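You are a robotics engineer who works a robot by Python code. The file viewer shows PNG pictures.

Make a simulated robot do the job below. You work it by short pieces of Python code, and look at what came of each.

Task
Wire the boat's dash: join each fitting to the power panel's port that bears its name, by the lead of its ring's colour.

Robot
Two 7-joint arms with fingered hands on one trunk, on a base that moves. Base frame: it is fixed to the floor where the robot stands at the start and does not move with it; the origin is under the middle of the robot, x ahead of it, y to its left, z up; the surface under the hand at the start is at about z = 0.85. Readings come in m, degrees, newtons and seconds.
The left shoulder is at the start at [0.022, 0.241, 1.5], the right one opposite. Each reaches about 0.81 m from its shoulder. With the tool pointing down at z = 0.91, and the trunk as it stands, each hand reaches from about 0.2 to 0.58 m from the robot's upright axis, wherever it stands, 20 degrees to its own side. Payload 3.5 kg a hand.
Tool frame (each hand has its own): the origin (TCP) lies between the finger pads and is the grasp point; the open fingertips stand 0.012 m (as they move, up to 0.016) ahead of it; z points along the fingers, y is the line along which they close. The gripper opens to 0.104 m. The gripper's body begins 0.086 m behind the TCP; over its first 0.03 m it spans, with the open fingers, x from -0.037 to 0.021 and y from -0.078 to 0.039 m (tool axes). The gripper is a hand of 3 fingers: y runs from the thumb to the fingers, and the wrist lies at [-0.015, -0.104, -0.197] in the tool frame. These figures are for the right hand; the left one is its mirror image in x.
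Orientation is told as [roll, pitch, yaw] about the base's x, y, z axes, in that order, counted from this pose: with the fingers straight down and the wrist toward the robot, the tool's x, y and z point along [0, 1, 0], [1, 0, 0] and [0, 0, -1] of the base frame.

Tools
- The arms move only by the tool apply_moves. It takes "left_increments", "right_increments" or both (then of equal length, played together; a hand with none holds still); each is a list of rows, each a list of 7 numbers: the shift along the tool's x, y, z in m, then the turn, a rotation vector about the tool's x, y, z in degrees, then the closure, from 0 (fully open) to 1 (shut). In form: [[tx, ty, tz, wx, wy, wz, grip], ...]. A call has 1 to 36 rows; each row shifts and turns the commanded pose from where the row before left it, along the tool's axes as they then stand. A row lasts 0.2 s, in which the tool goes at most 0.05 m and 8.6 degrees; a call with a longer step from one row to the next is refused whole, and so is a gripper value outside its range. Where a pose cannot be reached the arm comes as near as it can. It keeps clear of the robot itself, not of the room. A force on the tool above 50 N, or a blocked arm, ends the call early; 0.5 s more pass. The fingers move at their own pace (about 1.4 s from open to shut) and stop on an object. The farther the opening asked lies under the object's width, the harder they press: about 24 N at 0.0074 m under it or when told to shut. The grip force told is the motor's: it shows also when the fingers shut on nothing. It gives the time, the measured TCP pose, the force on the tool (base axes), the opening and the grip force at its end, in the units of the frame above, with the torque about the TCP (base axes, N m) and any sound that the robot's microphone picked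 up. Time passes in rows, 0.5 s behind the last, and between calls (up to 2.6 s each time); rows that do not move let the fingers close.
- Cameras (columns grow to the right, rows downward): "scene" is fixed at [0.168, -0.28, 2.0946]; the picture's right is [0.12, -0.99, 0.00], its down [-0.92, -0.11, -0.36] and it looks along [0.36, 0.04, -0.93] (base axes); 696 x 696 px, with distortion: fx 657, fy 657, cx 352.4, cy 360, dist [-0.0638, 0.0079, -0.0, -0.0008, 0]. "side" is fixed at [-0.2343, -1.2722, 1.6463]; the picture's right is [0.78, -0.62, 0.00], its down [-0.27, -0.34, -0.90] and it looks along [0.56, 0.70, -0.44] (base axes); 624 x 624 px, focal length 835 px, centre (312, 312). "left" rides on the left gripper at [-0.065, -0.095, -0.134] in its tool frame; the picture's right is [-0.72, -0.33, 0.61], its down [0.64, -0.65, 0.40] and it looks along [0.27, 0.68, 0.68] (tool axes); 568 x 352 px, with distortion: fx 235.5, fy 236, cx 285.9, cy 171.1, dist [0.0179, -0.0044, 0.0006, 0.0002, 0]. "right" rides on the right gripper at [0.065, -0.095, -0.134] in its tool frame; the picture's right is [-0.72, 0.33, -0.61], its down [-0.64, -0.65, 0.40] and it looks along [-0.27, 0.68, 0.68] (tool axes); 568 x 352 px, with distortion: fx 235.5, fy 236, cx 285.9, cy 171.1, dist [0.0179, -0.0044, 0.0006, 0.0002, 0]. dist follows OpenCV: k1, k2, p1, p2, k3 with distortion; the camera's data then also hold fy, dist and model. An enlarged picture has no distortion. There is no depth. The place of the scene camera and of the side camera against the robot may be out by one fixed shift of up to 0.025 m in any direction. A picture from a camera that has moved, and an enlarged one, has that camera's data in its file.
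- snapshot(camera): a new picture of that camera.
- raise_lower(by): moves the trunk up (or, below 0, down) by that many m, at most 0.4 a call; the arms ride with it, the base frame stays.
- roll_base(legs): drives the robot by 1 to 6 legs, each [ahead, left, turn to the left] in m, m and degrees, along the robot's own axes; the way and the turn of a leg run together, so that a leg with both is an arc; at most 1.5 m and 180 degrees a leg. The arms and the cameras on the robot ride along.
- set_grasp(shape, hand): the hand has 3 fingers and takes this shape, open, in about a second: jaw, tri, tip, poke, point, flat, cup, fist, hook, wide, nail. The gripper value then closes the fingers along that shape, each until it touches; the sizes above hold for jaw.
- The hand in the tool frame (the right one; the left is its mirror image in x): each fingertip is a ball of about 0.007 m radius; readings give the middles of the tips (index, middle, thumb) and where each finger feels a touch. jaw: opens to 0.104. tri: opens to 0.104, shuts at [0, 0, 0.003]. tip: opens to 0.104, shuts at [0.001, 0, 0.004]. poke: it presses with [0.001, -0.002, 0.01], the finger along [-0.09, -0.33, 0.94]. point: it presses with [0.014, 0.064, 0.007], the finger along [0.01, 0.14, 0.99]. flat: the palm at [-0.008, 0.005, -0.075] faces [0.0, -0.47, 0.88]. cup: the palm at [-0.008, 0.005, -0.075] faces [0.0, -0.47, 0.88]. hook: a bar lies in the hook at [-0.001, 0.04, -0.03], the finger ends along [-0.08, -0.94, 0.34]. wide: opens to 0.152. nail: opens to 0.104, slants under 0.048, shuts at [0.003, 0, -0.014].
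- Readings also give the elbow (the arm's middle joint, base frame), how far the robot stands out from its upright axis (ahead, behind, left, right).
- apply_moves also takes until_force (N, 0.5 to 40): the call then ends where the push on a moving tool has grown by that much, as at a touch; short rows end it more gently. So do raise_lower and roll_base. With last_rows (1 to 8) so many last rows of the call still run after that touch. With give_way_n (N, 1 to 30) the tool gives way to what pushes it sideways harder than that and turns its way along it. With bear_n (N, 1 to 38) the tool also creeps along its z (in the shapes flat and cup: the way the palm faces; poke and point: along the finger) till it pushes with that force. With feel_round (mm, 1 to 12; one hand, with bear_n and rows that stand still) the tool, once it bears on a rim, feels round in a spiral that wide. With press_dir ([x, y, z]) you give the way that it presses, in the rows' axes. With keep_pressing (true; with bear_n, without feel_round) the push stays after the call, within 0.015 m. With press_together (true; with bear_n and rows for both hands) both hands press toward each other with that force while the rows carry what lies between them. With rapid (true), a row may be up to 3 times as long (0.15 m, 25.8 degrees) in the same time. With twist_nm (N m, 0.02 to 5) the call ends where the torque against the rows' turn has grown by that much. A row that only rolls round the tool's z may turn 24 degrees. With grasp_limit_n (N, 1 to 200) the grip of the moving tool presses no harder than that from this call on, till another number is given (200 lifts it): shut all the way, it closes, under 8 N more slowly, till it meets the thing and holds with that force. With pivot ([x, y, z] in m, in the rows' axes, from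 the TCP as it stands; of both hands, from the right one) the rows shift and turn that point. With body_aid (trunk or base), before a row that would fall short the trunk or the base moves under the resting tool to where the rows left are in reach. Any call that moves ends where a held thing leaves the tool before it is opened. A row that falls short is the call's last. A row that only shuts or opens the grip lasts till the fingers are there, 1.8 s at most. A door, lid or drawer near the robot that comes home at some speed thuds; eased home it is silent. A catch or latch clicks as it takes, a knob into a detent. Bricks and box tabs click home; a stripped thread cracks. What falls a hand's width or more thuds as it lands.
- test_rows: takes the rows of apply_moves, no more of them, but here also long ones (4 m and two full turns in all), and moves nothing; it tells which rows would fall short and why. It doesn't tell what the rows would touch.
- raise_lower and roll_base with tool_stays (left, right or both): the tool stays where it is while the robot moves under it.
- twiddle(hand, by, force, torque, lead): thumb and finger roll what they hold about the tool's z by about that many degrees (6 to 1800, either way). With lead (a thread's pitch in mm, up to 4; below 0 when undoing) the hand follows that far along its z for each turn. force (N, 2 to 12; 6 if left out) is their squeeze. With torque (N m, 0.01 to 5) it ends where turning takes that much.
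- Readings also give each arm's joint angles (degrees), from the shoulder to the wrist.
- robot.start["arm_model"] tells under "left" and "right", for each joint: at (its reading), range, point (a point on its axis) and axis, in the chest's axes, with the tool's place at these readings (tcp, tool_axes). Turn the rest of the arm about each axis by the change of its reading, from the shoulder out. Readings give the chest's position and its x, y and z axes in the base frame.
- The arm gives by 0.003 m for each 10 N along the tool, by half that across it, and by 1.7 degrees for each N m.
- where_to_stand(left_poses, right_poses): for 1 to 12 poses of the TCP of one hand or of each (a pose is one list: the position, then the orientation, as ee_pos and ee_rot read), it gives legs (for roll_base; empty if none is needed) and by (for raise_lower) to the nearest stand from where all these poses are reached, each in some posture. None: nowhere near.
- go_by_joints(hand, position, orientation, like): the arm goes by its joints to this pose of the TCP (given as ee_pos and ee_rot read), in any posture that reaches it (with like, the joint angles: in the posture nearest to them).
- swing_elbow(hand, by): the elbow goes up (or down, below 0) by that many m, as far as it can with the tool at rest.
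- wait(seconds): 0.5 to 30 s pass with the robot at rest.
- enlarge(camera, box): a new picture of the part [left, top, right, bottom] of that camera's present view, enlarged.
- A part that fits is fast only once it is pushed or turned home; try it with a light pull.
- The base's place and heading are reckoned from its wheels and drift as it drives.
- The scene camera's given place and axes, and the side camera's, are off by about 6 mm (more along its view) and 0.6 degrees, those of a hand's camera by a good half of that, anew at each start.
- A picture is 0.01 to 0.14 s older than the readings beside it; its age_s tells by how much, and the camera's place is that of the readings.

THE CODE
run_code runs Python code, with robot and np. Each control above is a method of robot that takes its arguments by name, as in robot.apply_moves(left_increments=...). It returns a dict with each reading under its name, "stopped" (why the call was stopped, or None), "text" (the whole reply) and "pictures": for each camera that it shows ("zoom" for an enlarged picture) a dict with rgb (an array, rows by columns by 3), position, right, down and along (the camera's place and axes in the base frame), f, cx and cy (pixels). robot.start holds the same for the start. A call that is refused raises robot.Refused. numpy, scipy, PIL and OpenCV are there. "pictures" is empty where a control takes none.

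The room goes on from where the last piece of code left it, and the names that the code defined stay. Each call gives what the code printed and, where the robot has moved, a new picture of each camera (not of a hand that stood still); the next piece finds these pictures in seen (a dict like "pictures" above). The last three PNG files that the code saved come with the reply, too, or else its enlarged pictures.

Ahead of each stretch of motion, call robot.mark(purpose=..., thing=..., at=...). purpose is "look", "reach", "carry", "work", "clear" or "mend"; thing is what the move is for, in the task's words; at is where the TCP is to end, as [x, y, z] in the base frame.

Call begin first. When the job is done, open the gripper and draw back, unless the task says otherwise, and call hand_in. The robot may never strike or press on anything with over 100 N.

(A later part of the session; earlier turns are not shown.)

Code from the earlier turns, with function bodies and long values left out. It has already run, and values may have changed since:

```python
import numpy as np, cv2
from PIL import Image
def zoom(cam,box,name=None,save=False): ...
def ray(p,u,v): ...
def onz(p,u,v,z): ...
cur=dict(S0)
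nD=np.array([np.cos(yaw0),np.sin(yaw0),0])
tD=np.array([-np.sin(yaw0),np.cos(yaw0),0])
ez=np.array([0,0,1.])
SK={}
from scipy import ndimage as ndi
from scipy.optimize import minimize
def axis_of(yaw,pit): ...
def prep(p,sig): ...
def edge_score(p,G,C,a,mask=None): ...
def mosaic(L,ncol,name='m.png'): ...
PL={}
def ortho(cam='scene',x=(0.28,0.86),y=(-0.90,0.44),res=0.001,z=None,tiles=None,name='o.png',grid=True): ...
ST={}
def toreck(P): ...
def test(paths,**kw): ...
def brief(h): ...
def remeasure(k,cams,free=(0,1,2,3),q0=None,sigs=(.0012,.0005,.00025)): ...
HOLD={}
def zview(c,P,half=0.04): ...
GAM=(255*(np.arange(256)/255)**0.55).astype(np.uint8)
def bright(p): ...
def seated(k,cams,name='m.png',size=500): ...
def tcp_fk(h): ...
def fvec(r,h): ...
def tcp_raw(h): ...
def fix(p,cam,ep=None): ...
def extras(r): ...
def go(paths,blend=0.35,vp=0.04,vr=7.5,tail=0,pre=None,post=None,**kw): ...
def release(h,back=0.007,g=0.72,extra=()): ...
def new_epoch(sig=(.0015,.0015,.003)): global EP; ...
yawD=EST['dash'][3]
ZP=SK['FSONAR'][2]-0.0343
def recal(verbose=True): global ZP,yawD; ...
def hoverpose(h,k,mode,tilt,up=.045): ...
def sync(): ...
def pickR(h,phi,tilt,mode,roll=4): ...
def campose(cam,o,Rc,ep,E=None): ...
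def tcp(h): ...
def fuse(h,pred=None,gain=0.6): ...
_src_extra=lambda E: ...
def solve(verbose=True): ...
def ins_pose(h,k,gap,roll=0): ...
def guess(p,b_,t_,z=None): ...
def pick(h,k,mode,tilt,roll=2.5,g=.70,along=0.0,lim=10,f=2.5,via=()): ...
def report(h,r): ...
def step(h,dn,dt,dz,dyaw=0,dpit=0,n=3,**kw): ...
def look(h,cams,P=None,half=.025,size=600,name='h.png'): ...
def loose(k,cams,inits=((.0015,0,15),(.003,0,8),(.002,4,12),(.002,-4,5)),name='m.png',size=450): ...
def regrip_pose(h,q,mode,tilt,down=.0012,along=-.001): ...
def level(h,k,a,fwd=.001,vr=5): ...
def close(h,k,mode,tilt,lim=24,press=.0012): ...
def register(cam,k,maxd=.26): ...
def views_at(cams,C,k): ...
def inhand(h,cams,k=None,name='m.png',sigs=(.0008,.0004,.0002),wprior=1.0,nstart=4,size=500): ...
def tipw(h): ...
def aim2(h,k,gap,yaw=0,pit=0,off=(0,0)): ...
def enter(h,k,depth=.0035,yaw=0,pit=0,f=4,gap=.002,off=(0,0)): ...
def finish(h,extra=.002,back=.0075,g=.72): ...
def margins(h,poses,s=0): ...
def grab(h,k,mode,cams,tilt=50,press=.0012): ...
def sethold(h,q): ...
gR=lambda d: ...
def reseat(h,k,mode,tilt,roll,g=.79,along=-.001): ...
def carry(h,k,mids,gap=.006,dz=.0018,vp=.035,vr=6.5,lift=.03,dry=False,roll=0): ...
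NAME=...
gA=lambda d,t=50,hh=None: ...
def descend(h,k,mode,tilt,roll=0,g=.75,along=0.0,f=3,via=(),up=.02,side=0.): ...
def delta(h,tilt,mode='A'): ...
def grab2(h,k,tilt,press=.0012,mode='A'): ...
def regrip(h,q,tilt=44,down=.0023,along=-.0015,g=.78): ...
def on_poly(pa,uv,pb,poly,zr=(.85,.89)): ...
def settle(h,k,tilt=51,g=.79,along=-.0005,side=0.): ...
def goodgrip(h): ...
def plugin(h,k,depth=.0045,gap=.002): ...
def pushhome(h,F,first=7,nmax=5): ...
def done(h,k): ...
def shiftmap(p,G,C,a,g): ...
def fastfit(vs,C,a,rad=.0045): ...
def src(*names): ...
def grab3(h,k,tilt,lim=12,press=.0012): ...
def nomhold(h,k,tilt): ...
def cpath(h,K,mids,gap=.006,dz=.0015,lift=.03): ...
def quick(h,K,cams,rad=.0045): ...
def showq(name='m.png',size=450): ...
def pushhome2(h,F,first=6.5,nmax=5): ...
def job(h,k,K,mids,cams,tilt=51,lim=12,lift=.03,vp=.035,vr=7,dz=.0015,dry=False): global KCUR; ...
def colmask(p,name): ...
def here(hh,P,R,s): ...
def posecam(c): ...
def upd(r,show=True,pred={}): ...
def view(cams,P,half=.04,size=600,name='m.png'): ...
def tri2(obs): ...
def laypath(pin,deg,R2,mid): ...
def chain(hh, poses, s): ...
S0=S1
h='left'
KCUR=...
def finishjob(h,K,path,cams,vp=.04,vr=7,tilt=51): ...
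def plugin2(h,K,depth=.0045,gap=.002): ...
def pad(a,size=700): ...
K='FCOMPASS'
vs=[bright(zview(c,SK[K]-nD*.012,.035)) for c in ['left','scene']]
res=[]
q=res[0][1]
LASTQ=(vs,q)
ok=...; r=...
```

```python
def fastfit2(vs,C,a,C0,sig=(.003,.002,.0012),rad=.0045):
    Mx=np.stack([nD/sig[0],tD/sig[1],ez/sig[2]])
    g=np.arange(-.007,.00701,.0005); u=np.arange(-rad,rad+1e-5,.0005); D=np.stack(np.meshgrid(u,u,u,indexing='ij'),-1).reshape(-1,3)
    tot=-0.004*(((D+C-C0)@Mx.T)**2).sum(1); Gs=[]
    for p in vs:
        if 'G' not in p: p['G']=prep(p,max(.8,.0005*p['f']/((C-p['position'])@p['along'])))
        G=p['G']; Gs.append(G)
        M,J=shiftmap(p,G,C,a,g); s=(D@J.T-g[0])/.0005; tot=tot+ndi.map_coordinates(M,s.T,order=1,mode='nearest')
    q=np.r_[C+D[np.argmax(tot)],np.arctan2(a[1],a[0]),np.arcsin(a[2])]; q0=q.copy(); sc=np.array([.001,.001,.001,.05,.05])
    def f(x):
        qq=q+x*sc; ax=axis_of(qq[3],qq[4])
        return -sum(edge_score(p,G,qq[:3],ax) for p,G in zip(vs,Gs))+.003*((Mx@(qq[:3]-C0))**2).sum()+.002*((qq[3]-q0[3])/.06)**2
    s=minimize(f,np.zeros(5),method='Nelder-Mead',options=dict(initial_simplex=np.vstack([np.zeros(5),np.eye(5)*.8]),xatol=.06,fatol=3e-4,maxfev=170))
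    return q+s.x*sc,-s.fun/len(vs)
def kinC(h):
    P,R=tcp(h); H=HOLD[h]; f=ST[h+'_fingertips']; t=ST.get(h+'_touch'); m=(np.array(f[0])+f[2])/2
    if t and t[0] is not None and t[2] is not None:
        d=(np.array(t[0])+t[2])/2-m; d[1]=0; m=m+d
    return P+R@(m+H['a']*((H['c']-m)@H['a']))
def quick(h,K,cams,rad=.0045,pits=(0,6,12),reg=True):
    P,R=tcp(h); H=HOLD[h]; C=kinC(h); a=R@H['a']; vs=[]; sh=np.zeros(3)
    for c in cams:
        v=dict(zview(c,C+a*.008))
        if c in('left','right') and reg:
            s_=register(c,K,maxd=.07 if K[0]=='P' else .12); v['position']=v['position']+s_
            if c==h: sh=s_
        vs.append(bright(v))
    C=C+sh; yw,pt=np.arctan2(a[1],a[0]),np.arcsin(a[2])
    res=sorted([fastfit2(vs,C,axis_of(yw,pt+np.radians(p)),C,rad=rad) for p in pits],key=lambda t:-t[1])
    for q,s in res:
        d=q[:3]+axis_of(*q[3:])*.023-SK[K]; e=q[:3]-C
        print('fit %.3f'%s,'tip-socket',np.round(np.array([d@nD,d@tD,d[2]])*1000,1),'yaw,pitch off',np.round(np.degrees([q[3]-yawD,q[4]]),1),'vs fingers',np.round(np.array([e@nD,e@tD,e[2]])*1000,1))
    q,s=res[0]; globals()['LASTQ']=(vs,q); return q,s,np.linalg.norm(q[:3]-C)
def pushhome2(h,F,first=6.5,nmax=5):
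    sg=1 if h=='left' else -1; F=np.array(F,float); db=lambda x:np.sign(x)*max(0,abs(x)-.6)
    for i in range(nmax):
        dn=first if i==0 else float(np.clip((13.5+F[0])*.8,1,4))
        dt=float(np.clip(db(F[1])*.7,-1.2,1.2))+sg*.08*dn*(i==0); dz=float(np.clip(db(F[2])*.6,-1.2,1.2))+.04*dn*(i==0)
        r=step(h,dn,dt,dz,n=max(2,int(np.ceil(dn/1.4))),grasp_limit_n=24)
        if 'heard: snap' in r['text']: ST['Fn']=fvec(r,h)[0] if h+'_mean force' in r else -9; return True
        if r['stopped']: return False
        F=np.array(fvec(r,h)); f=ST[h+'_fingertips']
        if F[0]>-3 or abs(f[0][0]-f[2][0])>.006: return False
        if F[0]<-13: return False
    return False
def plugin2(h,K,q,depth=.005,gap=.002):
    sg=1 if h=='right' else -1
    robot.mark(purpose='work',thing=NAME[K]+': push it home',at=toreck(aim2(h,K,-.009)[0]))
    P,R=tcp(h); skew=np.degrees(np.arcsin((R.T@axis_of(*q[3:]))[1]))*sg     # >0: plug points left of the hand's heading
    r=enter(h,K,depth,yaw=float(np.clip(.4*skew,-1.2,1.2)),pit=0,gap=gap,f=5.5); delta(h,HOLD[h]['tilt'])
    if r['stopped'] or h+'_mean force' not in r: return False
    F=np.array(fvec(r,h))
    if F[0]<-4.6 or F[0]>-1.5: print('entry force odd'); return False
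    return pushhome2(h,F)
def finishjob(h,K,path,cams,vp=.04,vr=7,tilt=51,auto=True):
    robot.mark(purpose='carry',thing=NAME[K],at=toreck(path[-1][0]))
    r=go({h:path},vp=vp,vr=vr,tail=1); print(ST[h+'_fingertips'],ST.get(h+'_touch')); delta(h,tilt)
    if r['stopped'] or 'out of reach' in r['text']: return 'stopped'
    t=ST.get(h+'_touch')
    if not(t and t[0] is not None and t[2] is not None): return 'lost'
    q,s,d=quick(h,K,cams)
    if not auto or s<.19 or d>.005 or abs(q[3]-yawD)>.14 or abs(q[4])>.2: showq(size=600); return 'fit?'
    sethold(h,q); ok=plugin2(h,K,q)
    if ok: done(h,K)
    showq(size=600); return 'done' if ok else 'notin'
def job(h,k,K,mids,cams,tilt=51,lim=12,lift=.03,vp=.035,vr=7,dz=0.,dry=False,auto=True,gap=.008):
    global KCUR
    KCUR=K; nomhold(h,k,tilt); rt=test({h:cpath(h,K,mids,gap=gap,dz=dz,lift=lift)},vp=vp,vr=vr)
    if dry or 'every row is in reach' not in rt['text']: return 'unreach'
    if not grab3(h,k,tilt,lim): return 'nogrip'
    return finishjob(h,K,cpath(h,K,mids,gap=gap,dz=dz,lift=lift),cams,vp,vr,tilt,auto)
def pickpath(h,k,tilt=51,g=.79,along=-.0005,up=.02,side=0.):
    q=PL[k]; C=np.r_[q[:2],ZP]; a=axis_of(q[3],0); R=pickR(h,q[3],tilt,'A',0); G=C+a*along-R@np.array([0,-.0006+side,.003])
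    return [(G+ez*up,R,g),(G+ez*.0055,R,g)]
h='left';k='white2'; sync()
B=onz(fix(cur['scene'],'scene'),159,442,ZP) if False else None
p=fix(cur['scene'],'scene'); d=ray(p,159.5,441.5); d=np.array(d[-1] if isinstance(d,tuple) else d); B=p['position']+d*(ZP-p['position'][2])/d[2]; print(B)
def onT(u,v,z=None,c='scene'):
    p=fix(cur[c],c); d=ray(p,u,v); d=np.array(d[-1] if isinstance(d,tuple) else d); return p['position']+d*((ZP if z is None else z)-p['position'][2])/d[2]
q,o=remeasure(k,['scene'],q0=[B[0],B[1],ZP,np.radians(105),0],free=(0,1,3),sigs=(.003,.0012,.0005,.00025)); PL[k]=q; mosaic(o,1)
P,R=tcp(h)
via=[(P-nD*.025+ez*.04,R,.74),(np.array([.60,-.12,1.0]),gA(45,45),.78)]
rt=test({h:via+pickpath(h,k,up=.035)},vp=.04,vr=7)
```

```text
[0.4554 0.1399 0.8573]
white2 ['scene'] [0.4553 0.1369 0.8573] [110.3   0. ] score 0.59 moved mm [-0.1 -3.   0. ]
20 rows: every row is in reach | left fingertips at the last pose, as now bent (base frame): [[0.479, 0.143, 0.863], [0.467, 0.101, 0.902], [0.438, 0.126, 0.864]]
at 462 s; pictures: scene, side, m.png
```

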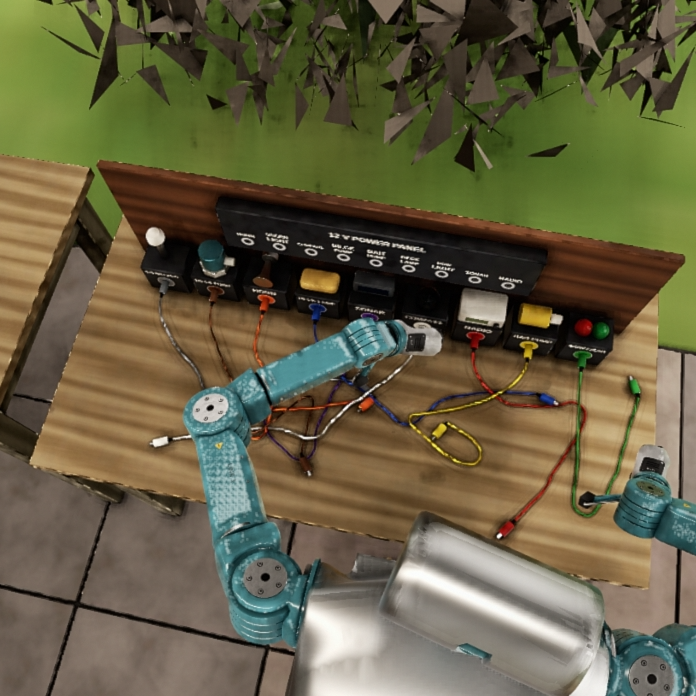

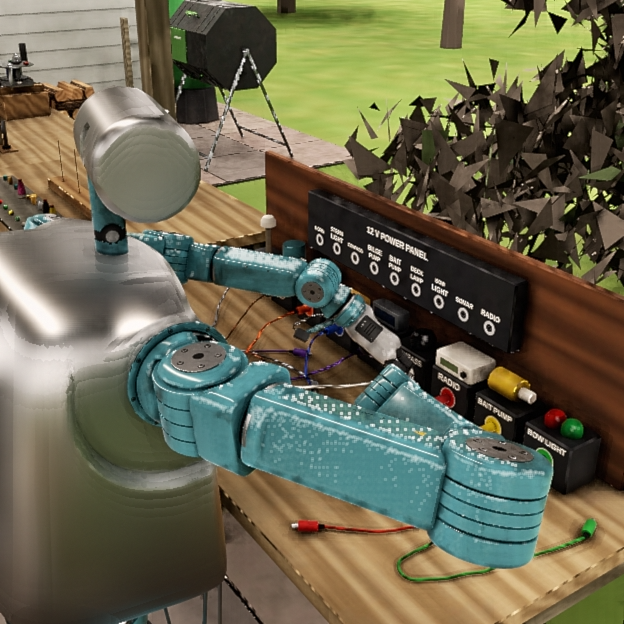

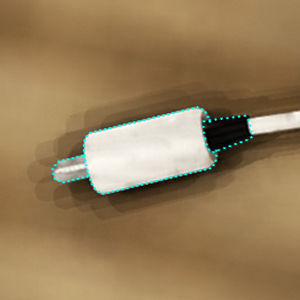

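```python
PL[k][:2]+=[-.0007,0]
robot.mark(purpose='reach',thing=NAME['PCOMPASS'],at=toreck(PL[k][:3]))
r=go({h:via+pickpath(h,k,up=.04)[:1]+pickpath(h,k,up=.018)},vp=.04,vr=7,blend=.3)
def touchdown(h,k,tilt=51,g=.79,along=-.0005,side=0.):
    G=pickpath(h,k,tilt,g,along,0,side)[0][0]; P,R=tcp(h); d=G-ez*.005-P; n=max(4,int(round(-d[2]/.0013))); dh=d*[1,1,0]; dv=d*[0,0,1]
    r=upd(robot.apply_moves(**{h+'_increments':[[*map(float,R.T@(dv/n+(dh if i==0 else 0))),0,0,0,g] for i in range(n)]},until_force=3),False); extras(r); brief(h)
    z=tcp(h)[0][2]-ZP+.0075; print('TCP over table mm',round(z*1000,1),'tips',ST[h+'_fingertips']); return z
z=touchdown(h,k)
if z<.0122: print(job(h,k,'PCOMPASS',[((.55,.07,1.07),62),((.70,-.07,1.09),12)],['left','scene','side'],vp=.04,auto=False))
```

```text
left t 466.8 P [0.4562 0.1351 0.8651] rot [51.1  0.1 20. ] F [0.5, 0.2, -0.7] open 0.0202 grip 0.1 q [36.2, 85.1, -71.5, 126.1, 8.9, -97.0, 66.9] stop: None
   err mm [0.1 0.6 0.4] deg [ 0.06  0.13 -0.31] 20 rows; elbow [0.2551, 0.137, 1.1535]
  >> left_touch: [-, -, [-0.0034, -0.0223, 0.0132]] | stopped in row 6 (left hand): the force on the tool changed by as much as was asked; the commanded pose now lies on the row's line, as far along as the tool got
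left t 468.6 P [0.4576 0.1348 0.8594] rot [51.1  0.1 19.9] F [0.5, 0.0, 0.6] open 0.0219 grip 0.1 q [35.8, 84.2, -71.6, 125.2, 8.4, -96.8, 67.1] stop: stopped in row 6 (left hand): the force on the tool changed by as much as was asked; the commanded pose now lies on the row's line, as far along as the tool got
TCP over table mm 9.6 tips [[-0.0001, 0.0188, 0.004], [0.0084, -0.0029, -0.0469], [-0.0007, -0.0198, 0.0033]]
20 rows: every row is in reach | left fingertips at the last pose, as now bent (base frame): [[0.779, -0.14, 1.027], [0.746, -0.116, 1.066], [0.781, -0.103, 1.028]]
  >> left_mean force: [0.4, 0.09, 2.29] | left_touch: [[-0.0014, 0.0107, 0.005], -, [-0.0019, -0.0061, 0.0023]] | right_mean force: [-0.05, 0.15, 0.27]
left t 469.8 P [0.4572 0.1344 0.8591] rot [51.1  0.1 19.9] F [-0.4, -0.2, 2.3] open 0.0184 grip 11.7 q [35.7, 84.0, -71.7, 125.1, 8.2, -96.8, 67.2] stop: None
touch down 3.6 tips down 1.5
[[-0.0001, 0.0147, 0.0032], [0.0084, -0.003, -0.055], [0.0001, -0.0108, 0.0015]] [[-0.0014, 0.0107, 0.005], None, [-0.0019, -0.0061, 0.0023]]
  >> left_touch: [[-0.001, 0.0089, 0.0039], -, [0.0004, -0.0061, 0.0031]]
left t 474.3 P [ 0.7752 -0.1192  1.0281] rot [ 51.7  -0.1 -94.4] F [0.5, 0.7, -0.5] open 0.0135 grip 5.1 q [55.1, 50.1, -27.5, 82.5, 90.8, -58.7, -99.1] stop: None
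   err mm [0.3 0.9 0.5] deg [-0.15 -0.59  0.46] 21 rows; elbow [0.3802, 0.0495, 1.0774]
[[-0.0014, 0.0142, 0.0038], [0.0074, -0.002, -0.0589], [0.0, -0.0109, 0.0015]] [[-0.001, 0.0089, 0.0039], None, [0.0004, -0.0061, 0.0031]]
touch down 2.4 tips down 2.2
 reg left [-0.4 -1.4 -0.2] [('PSTERN', [-1.5, -1.3, 0.0], 0.47)]
fit 0.306 tip-socket [-7.4 -0.6  5.1] yaw,pitch off [-1.2 10.2] vs fingers [1.  2.4 0. ]
fit 0.305 tip-socket [-7.4 -0.5  5. ] yaw,pitch off [-0.9  9.9] vs fingers [1.  2.4 0. ]
fit 0.304 tip-socket [-7.4 -0.6  5.3] yaw,pitch off [-0.9 10.7] vs fingers [1.  2.3 0.1]
fit?
at 474 s; pictures: scene, left, side, m.png
```

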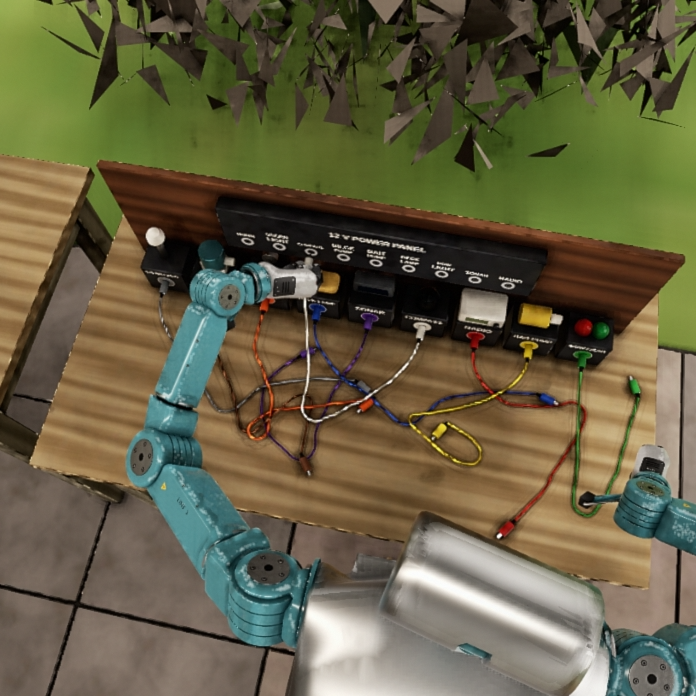

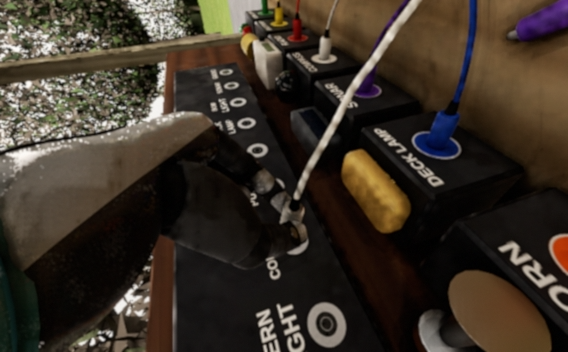

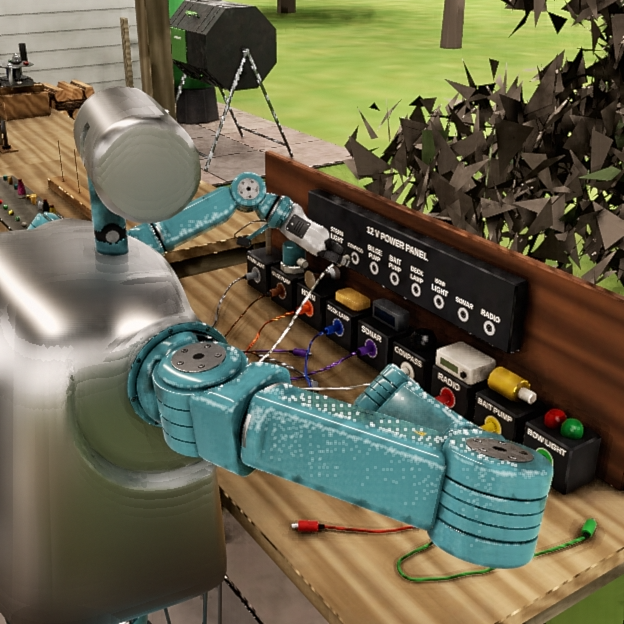

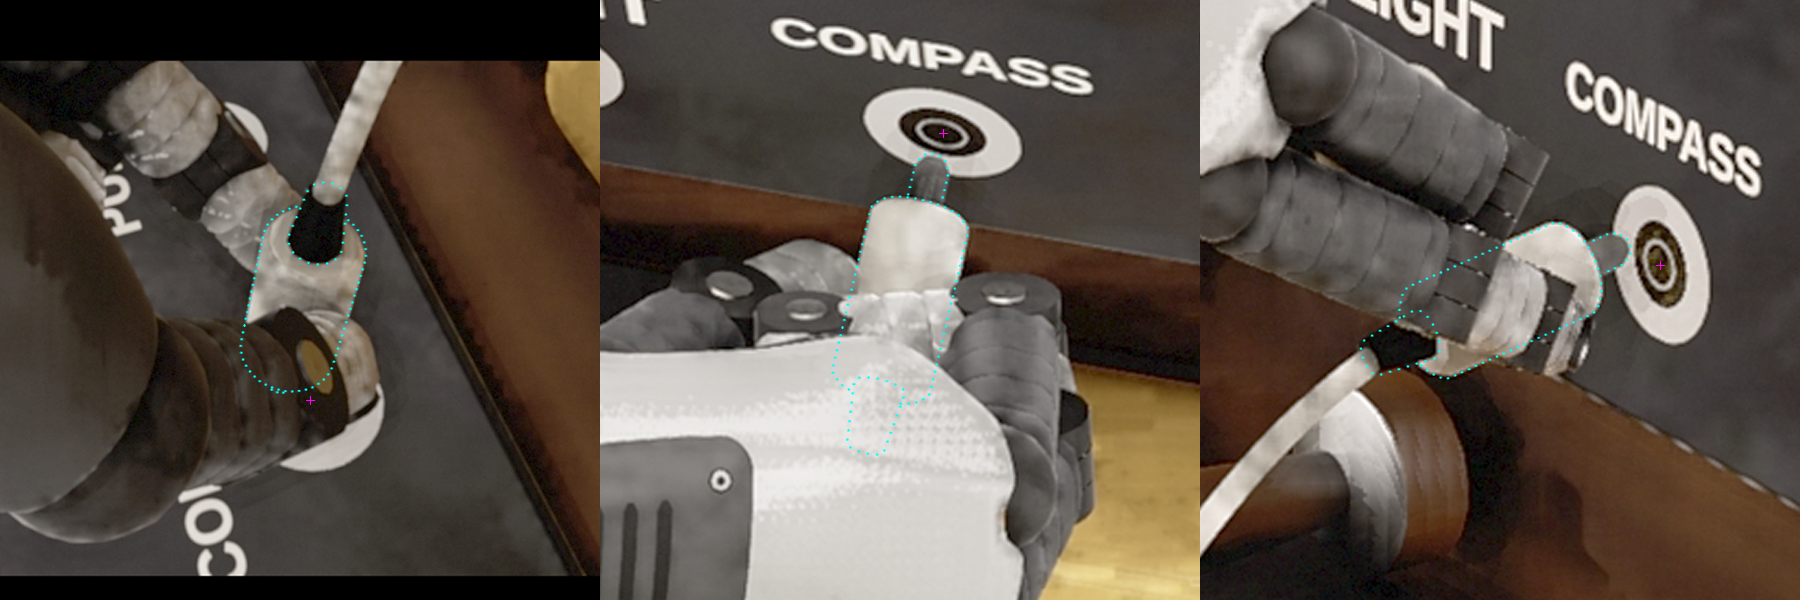

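```python
REG={}
def quick(h,K,cams,rad=.0045,pits=(0,6,12),reg=True):
    P,R=tcp(h); H=HOLD[h]; C=kinC(h); a=R@H['a']; vs=[]
    for c in cams:
        if c in('left','right') and reg: REG[c]=register(c,K,maxd=.07 if K[0]=='P' else .12)
    for c in cams:
        v=dict(zview(c,C+a*.008))
        if c in('left','right'): v['position']=v['position']+REG.get(c,0)
        vs.append(bright(v))
    C=C+REG.get(h,0)*np.array([1,.5,1]); yw,pt=np.arctan2(a[1],a[0]),np.arcsin(a[2])
    res=sorted([fastfit2(vs,C,axis_of(yw,pt+np.radians(p)),C,rad=rad) for p in pits],key=lambda t:-t[1])
    for q,s in res:
        d=q[:3]+axis_of(*q[3:])*.023-SK[K]; e=q[:3]-C
        print('fit %.3f'%s,'tip-socket',np.round(np.array([d@nD,d@tD,d[2]])*1000,1),'yaw,pitch off',np.round(np.degrees([q[3]-yawD,q[4]]),1),'vs fingers',np.round(np.array([e@nD,e@tD,e[2]])*1000,1),'t',ST['time'])
    q,s=res[0]; globals()['LASTQ']=(vs,q); return q,s,np.linalg.norm(q[:3]-C)
def level_in(h,K,q,cams,pit=-1.5):
    sethold(h,q); P1,R1=aim2(h,K,.0045,yaw=np.degrees(q[3]-yawD)*.5,pit=pit)
    HOLD[h]['tilt']=np.degrees(np.arccos(-R1[2,2]))
    robot.mark(purpose='work',thing=NAME[K]+': line it up',at=toreck(P1))
    r=go({h:[(P1,R1,1.)]},vp=.005,vr=4,tail=1); print(ST[h+'_fingertips'],ST.get(h+'_touch')); delta(h,HOLD[h]['tilt'])
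    q,s,d=quick(h,K,cams,.003,pits=(2,),reg=False)
    if s<.19 or d>.005 or abs(q[3]-yawD)>.1 or abs(q[4])>.12: showq(size=600); return 'fit?'
    sethold(h,q); ok=plugin2(h,K,q)
    if ok: done(h,K)
    showq(size=600); return 'done' if ok else 'notin'
REG['left']=np.array([-.0004,-.0014,-.0002]); K='PCOMPASS'
print(level_in(h,K,LASTQ[1],['left','scene','side']))
```

```text
>> left_touch: [[-0.0016, 0.0092, 0.0046], -, [-0.0004, -0.0066, 0.0031]]
left t 475.7 P [ 0.7784 -0.1188  1.0288] rot [ 39.6   0.  -94. ] F [-0.9, 0.4, -0.5] open 0.0136 grip 5.2 q [65.9, 45.8, -32.6, 71.8, 89.6, -71.0, -93.6] stop: None
   err mm [0.1 0.3 0.3] deg [-0.16  0.46 -0.2 ] 6 rows; elbow [0.414, 0.0278, 1.1002]
[[-0.0014, 0.0142, 0.0038], [0.0071, -0.002, -0.0585], [0.0, -0.0109, 0.0015]] [[-0.0016, 0.0092, 0.0046], None, [-0.0004, -0.0066, 0.0031]]
touch down 3.6 tips down 2.5
fit 0.250 tip-socket [-4.5 -0.3  0.3] yaw,pitch off [ 0.6 -0.7] vs fingers [0.3 0.6 0.2] t 475.7
F n,t,z [-4.47 -0.48  0.03] T [-0.01, 0.02, -0.05] TCP [-23.4   2.4   4.5] rot [40.2, 0.1, -94.8] grip 11.9 [[0.0004, 0.0088, 0.0028], None, [-0.0011, -0.0065, 0.0031]] None []
touch down 2.5 tips down 1.7
F n,t,z [-10.47   0.45   0.82] T [-0.03, 0.03, -0.02] TCP [-19.6   2.2   6.4] rot [40.1, 0.1, -94.9] grip 24.1 [[-0.0018, 0.0089, 0.0031], None, [-0.0015, -0.0053, 0.0025]] None []
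F n,t,z [-10.06  -0.24   0.37] T [-0.02, 0.0, -0.03] TCP [-16.7   1.9   6.2] rot [40.2, 0.0, -94.8] grip 24.4 [[-0.0017, 0.0099, 0.0029], None, [-0.0026, -0.0052, 0.0018]] None ['heard: snap']
left t 483.5 P [ 0.7895 -0.1182  1.03  ] rot [ 40.3   0.1 -94.7] F [0.3, 0.8, 0.1] open 0.0291 grip 0.2 q [67.7, 43.8, -32.6, 67.5, 89.3, -71.5, -96.9] stop: None
done
at 484 s; pictures: scene, left, side, m.png
```

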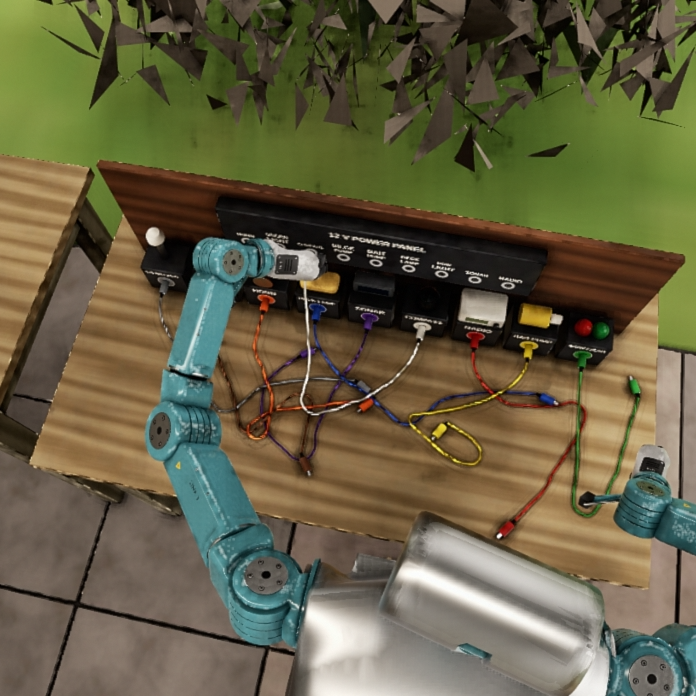

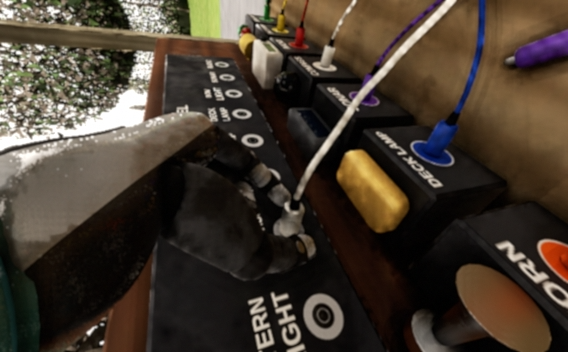

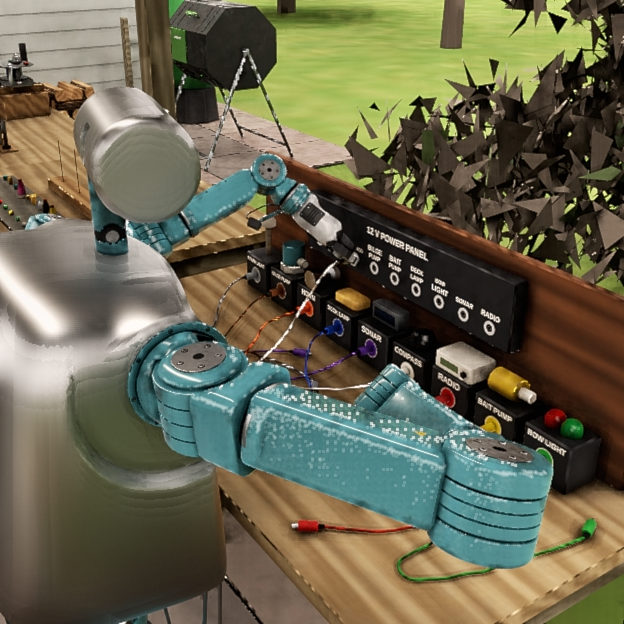

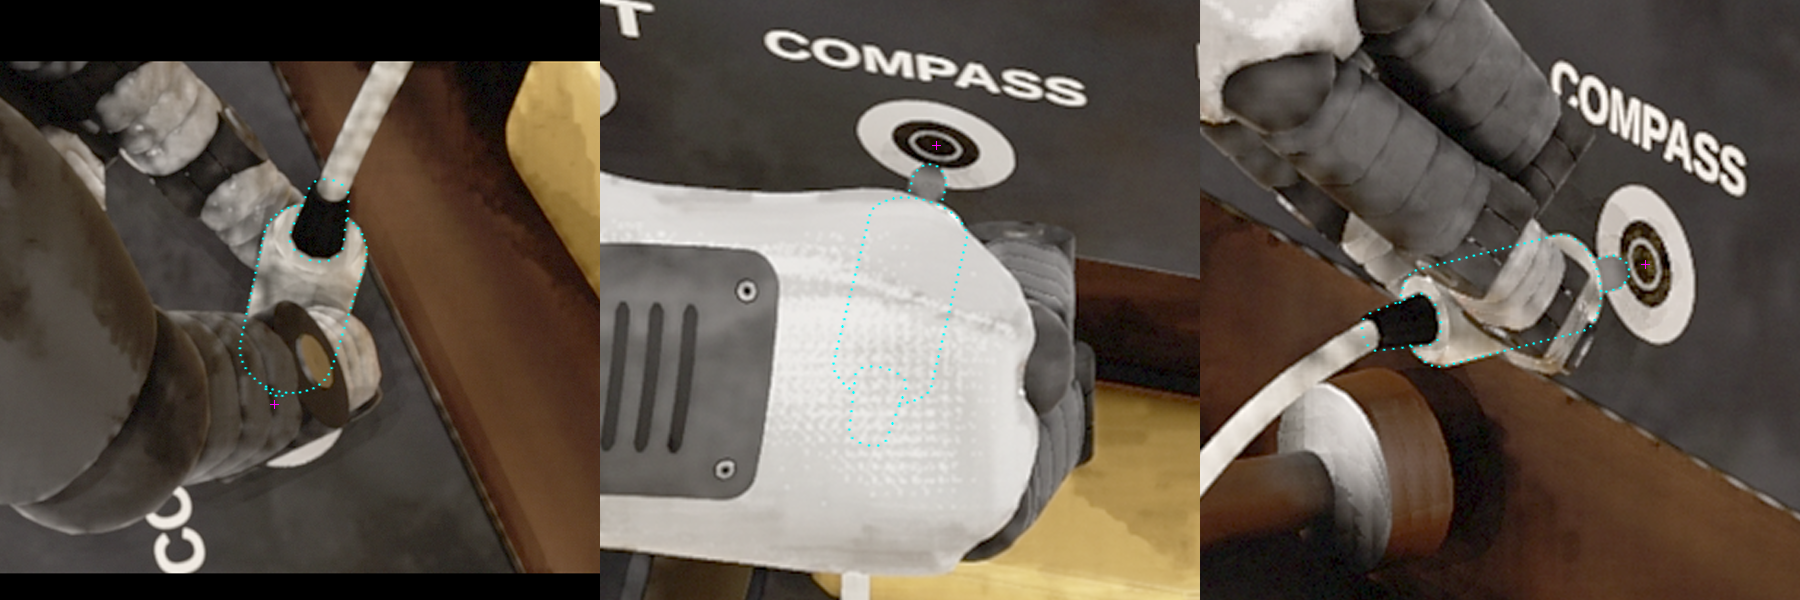

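```python
sync()
_=ortho(x=(.33,.74),y=(-.84,-.08),res=.0005,tiles=[[270,330,430,490],[380,340,540,500],[480,340,660,520],[460,430,620,590]],name='o.png')
```

```text
at 484 s; pictures: o.png
```

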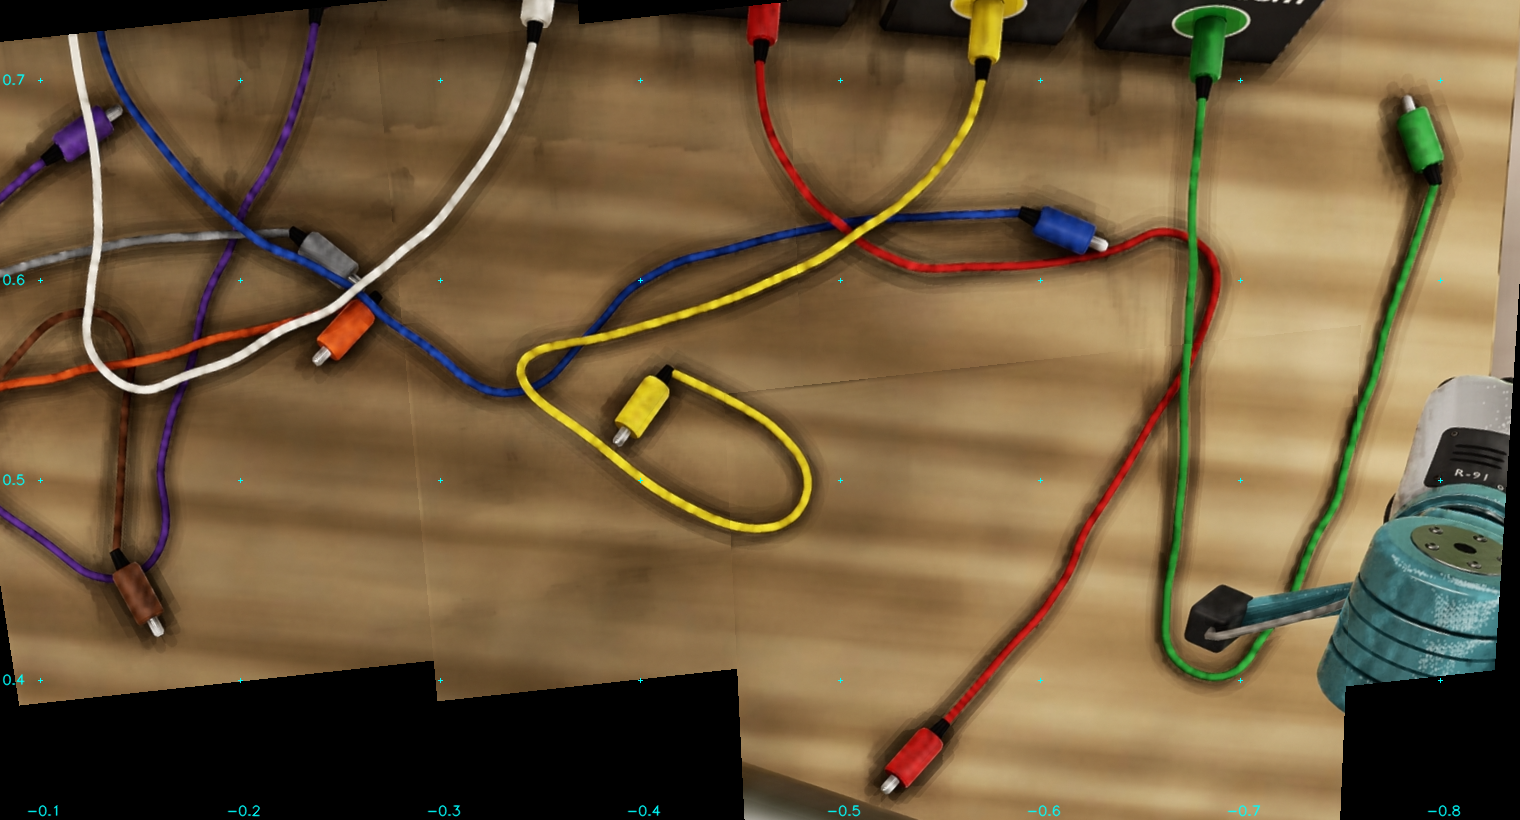

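```python
h='right';k='blue2';KCUR=K='PDECK'
q,o=remeasure(k,['scene'],q0=[.6255,-.612,ZP,np.radians(-112),0],free=(0,1,3),sigs=(.003,.0012,.0005,.00025)); PL[k]=q
PL_,RL_=tcp('left'); P,R=tcp(h)
pl=[(PL_-nD*.025+ez*.03,RL_,.76),(np.array([.64,-.08,1.10]),gA(15,48,'left'),.79)]
pr=[(np.array([.56,-.67,.95]),gA(-110,42),.79)]+pickpath(h,k,up=.035)[:1]
rt=test({'left':pl,'right':pr},vp=.035,vr=6)
print(chain(h,[(pr[0][0],-110,42),(q[:3]+ez*.002,np.degrees(q[3]),51),((.61,-.57,.95),-85,51),((.64,-.42,1.03),-40,48),(SK[K]-nD*.004,-5,42)],S0))
if 'every row' in rt['text']:
    robot.mark(purpose='reach',thing=NAME[K],at=toreck(q[:3]))
    r=go({'left':pl,'right':pr},vp=.035,vr=6,tail=1)
    q2,o2=remeasure(k,['right'],free=(0,1,3))
    view(['right','scene'],q[:3],.045,800)
```

```text
blue2 ['scene'] [ 0.6237 -0.6106  0.8573] [-112.3    0. ] score 0.5 moved mm [-1.8  1.4  0. ]
9 rows: every row is in reach | left fingertips at the last pose, as now bent (base frame): [[0.651, -0.103, 1.097], [0.612, -0.087, 1.139], [0.639, -0.06, 1.097]] | right fingertips at the last pose, as now bent (base frame): [[0.644, -0.621, 0.89], [0.636, -0.581, 0.929], [0.61, -0.607, 0.891]]
ok
left t 485.9 P [ 0.6399 -0.0802  1.0997] rot [ 47.9  -0.2 -74.8] F [1.5, -0.3, -0.5] open 0.0222 grip 0.1 q [39.6, 86.5, -20.5, 123.4, 81.7, -44.7, -47.2] stop: None
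   err mm [-0.1 -0.2 -0.3] deg [-0.22  0.04  0.18] 10 rows; elbow [0.2598, 0.1371, 1.1866]
right t 485.9 P [ 0.6258 -0.6082  0.8941] rot [-50.7  -0.1 -22.2] F [-0.1, 0.5, -0.6] open 0.0217 grip 0.0 q [94.7, 0.6, -121.2, 70.4, 56.6, -103.7, 74.3] stop: None
   err mm [ 0.5 -0.1 -0.1] deg [ 0.24 -0.21  0.04] 10 rows; elbow [0.4504, -0.6417, 1.1675]
blue2 ['right'] [ 0.6216 -0.6083  0.8573] [-112.3    0. ] score 0.32 moved mm [-2.1  2.3  0. ]
at 486 s; pictures: scene, right, left, side, m.png
```

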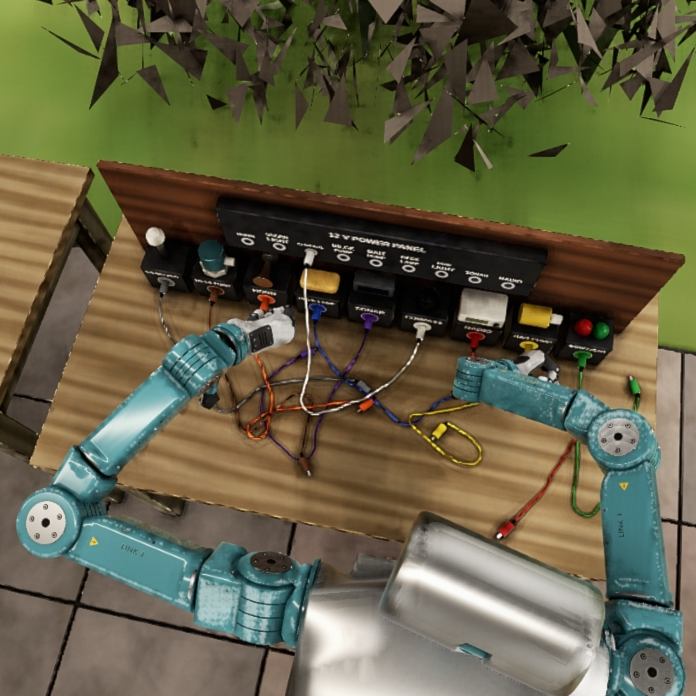

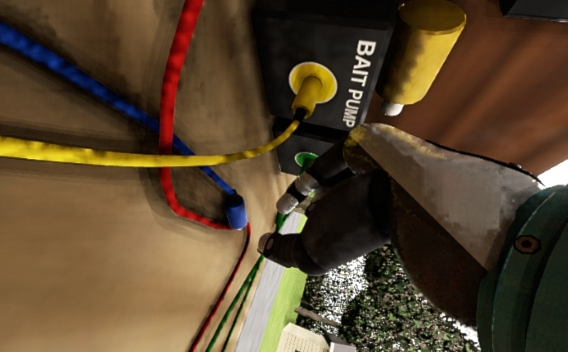

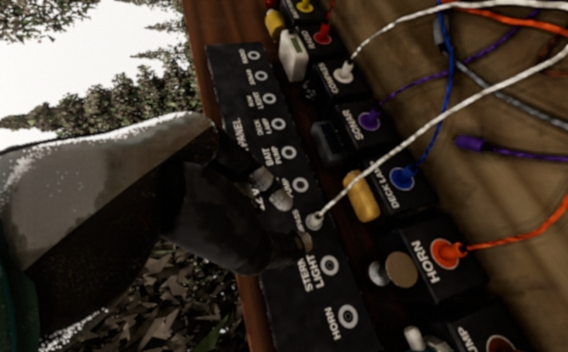

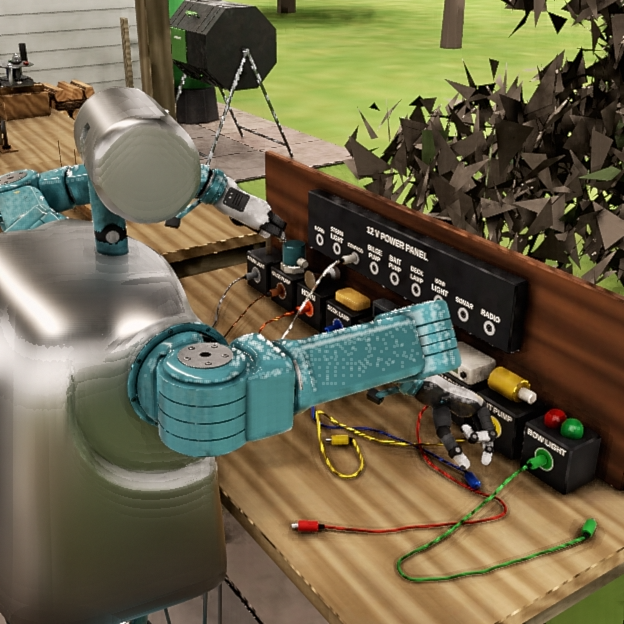

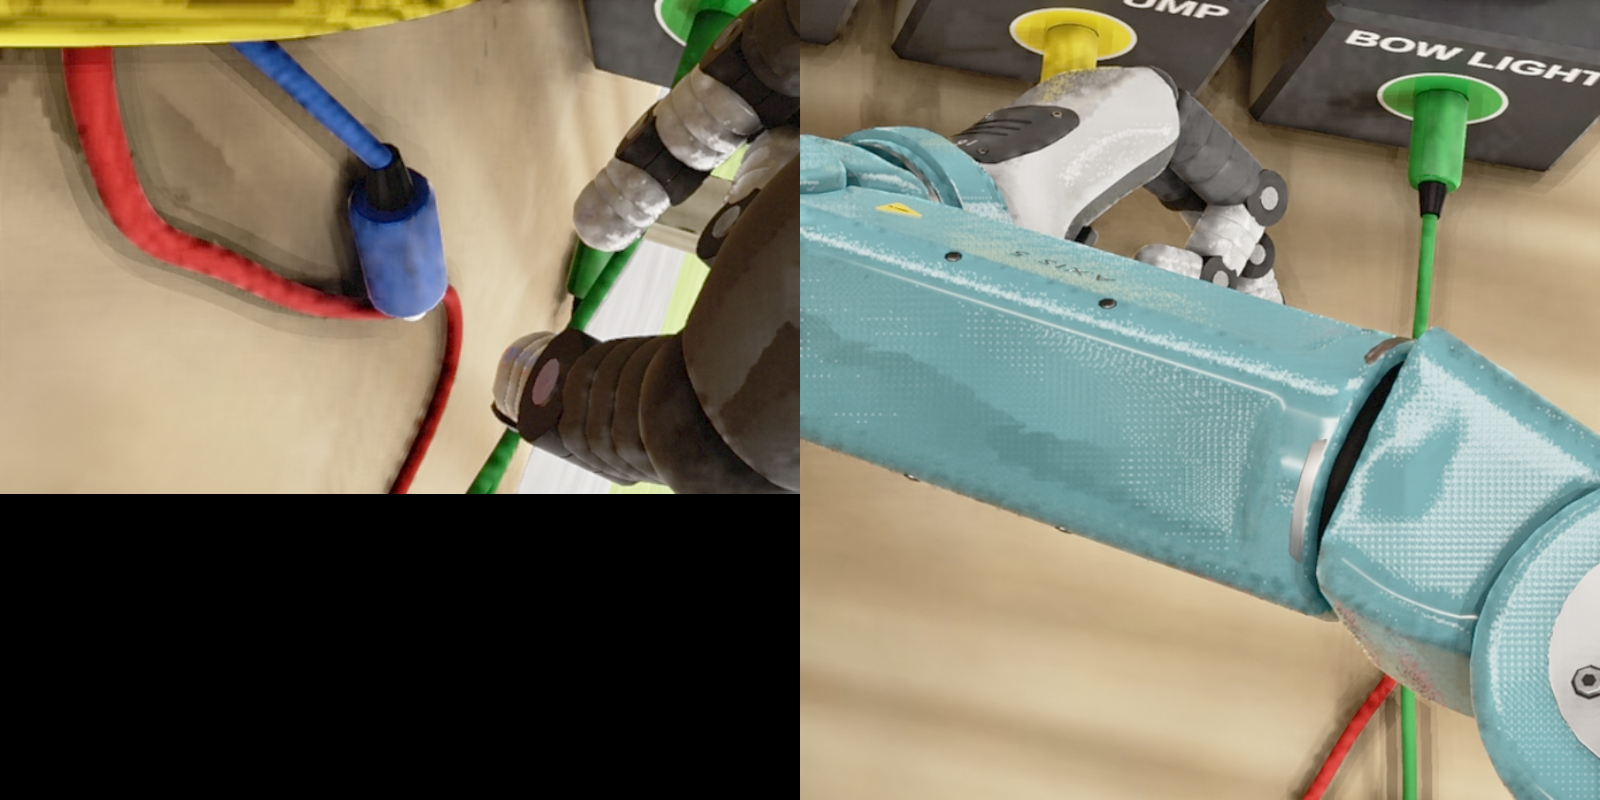

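```python
PL[k][:2]=[.622,-.6095]; PL[k][3]=np.radians(-108); p0=pickpath(h,k,tilt=50,up=.016)
PL[k][:2]=[.6335,-.611]; PL[k][3]=np.radians(-96); p1=pickpath(h,k,tilt=50)
path=[p0[0],(p0[1][0]-ez*.001,p0[1][1],.79),(p1[1][0]-ez*.001,p1[1][1],.79)]
r=go({h:path},vp=.006,vr=4,blend=.2,tail=1,until_force=4)
print(ST.get(h+'_touch'))
q2,o2=remeasure(k,['right','side'],q0=[.630,-.611,ZP,np.radians(-98),0],free=(0,1,3),sigs=(.002,.0012,.0005,.00025))
P,R=tcp(h); print('plug in tool',np.round(R.T@(q2[:3]-P)*1000,1))
mosaic([cv2.resize(x,(600,600)) for x in o2],2)
```

```text
right t 488.6 P [ 0.6343 -0.608   0.8633] rot [-50.2   0.   -5.8] F [-2.5, -0.8, 1.7] open 0.0227 grip 0.0 q [93.4, 5.1, -124.3, 81.0, 45.0, -95.4, 72.8] stop: None
   err mm [-0.1  0.3 -0.5] deg [-0.2   0.02  0.18] 11 rows; elbow [0.4491, -0.6648, 1.1595]
None
blue2 ['right', 'side'] [ 0.6312 -0.6104  0.8573] [-85.3   0. ] score 0.17 moved mm [1.2 0.6 0. ]
plug in tool [ 2.9 -2.8  5.9]
at 489 s; pictures: scene, right, side, m.png
```

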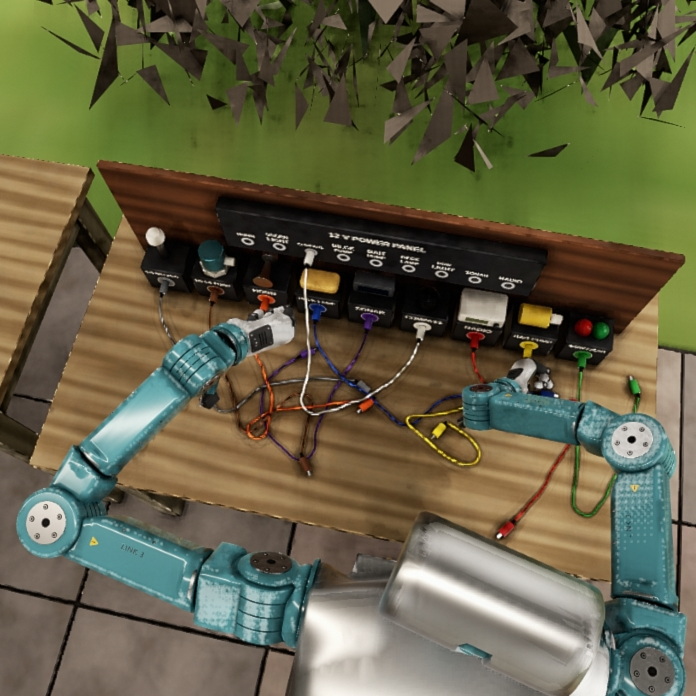

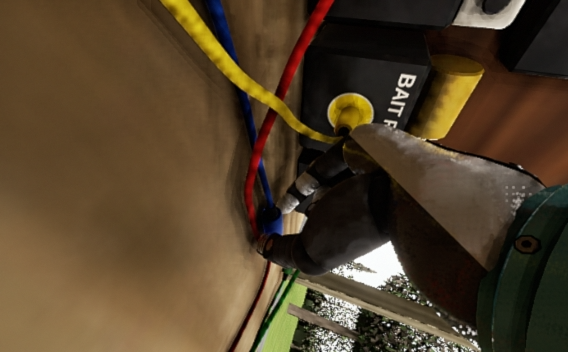

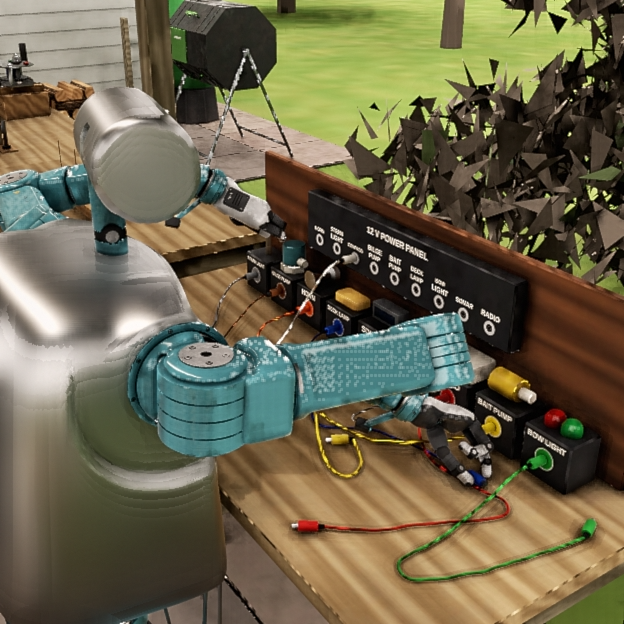

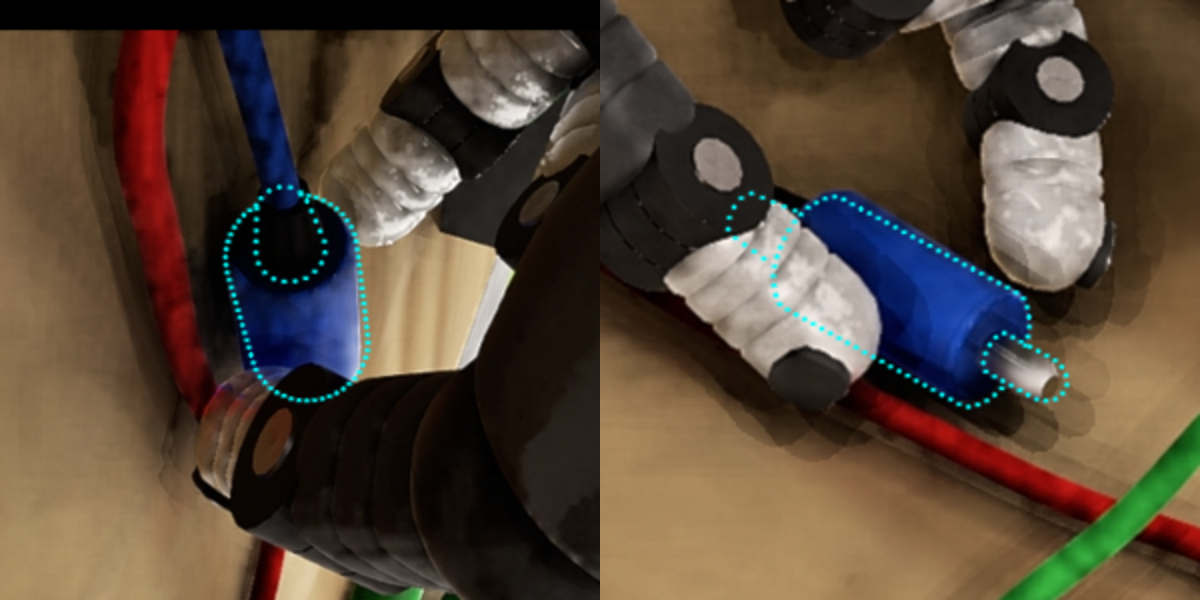

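```python
a=GAM[zoom('side',[400,395,520,515])['rgb']]; b=GAM[zoom('scene',[500,325,590,415])['rgb']]; c=GAM[zoom('right',[200,90,410,290])['rgb']]
mosaic([cv2.resize(a,(800,800),interpolation=cv2.INTER_CUBIC),cv2.resize(b,(800,800),interpolation=cv2.INTER_CUBIC)],2); Image.fromarray(c).resize((c.shape[1]*2,c.shape[0]*2)).save('a.png')
```

```text
at 489 s; pictures: m.png, a.png
```

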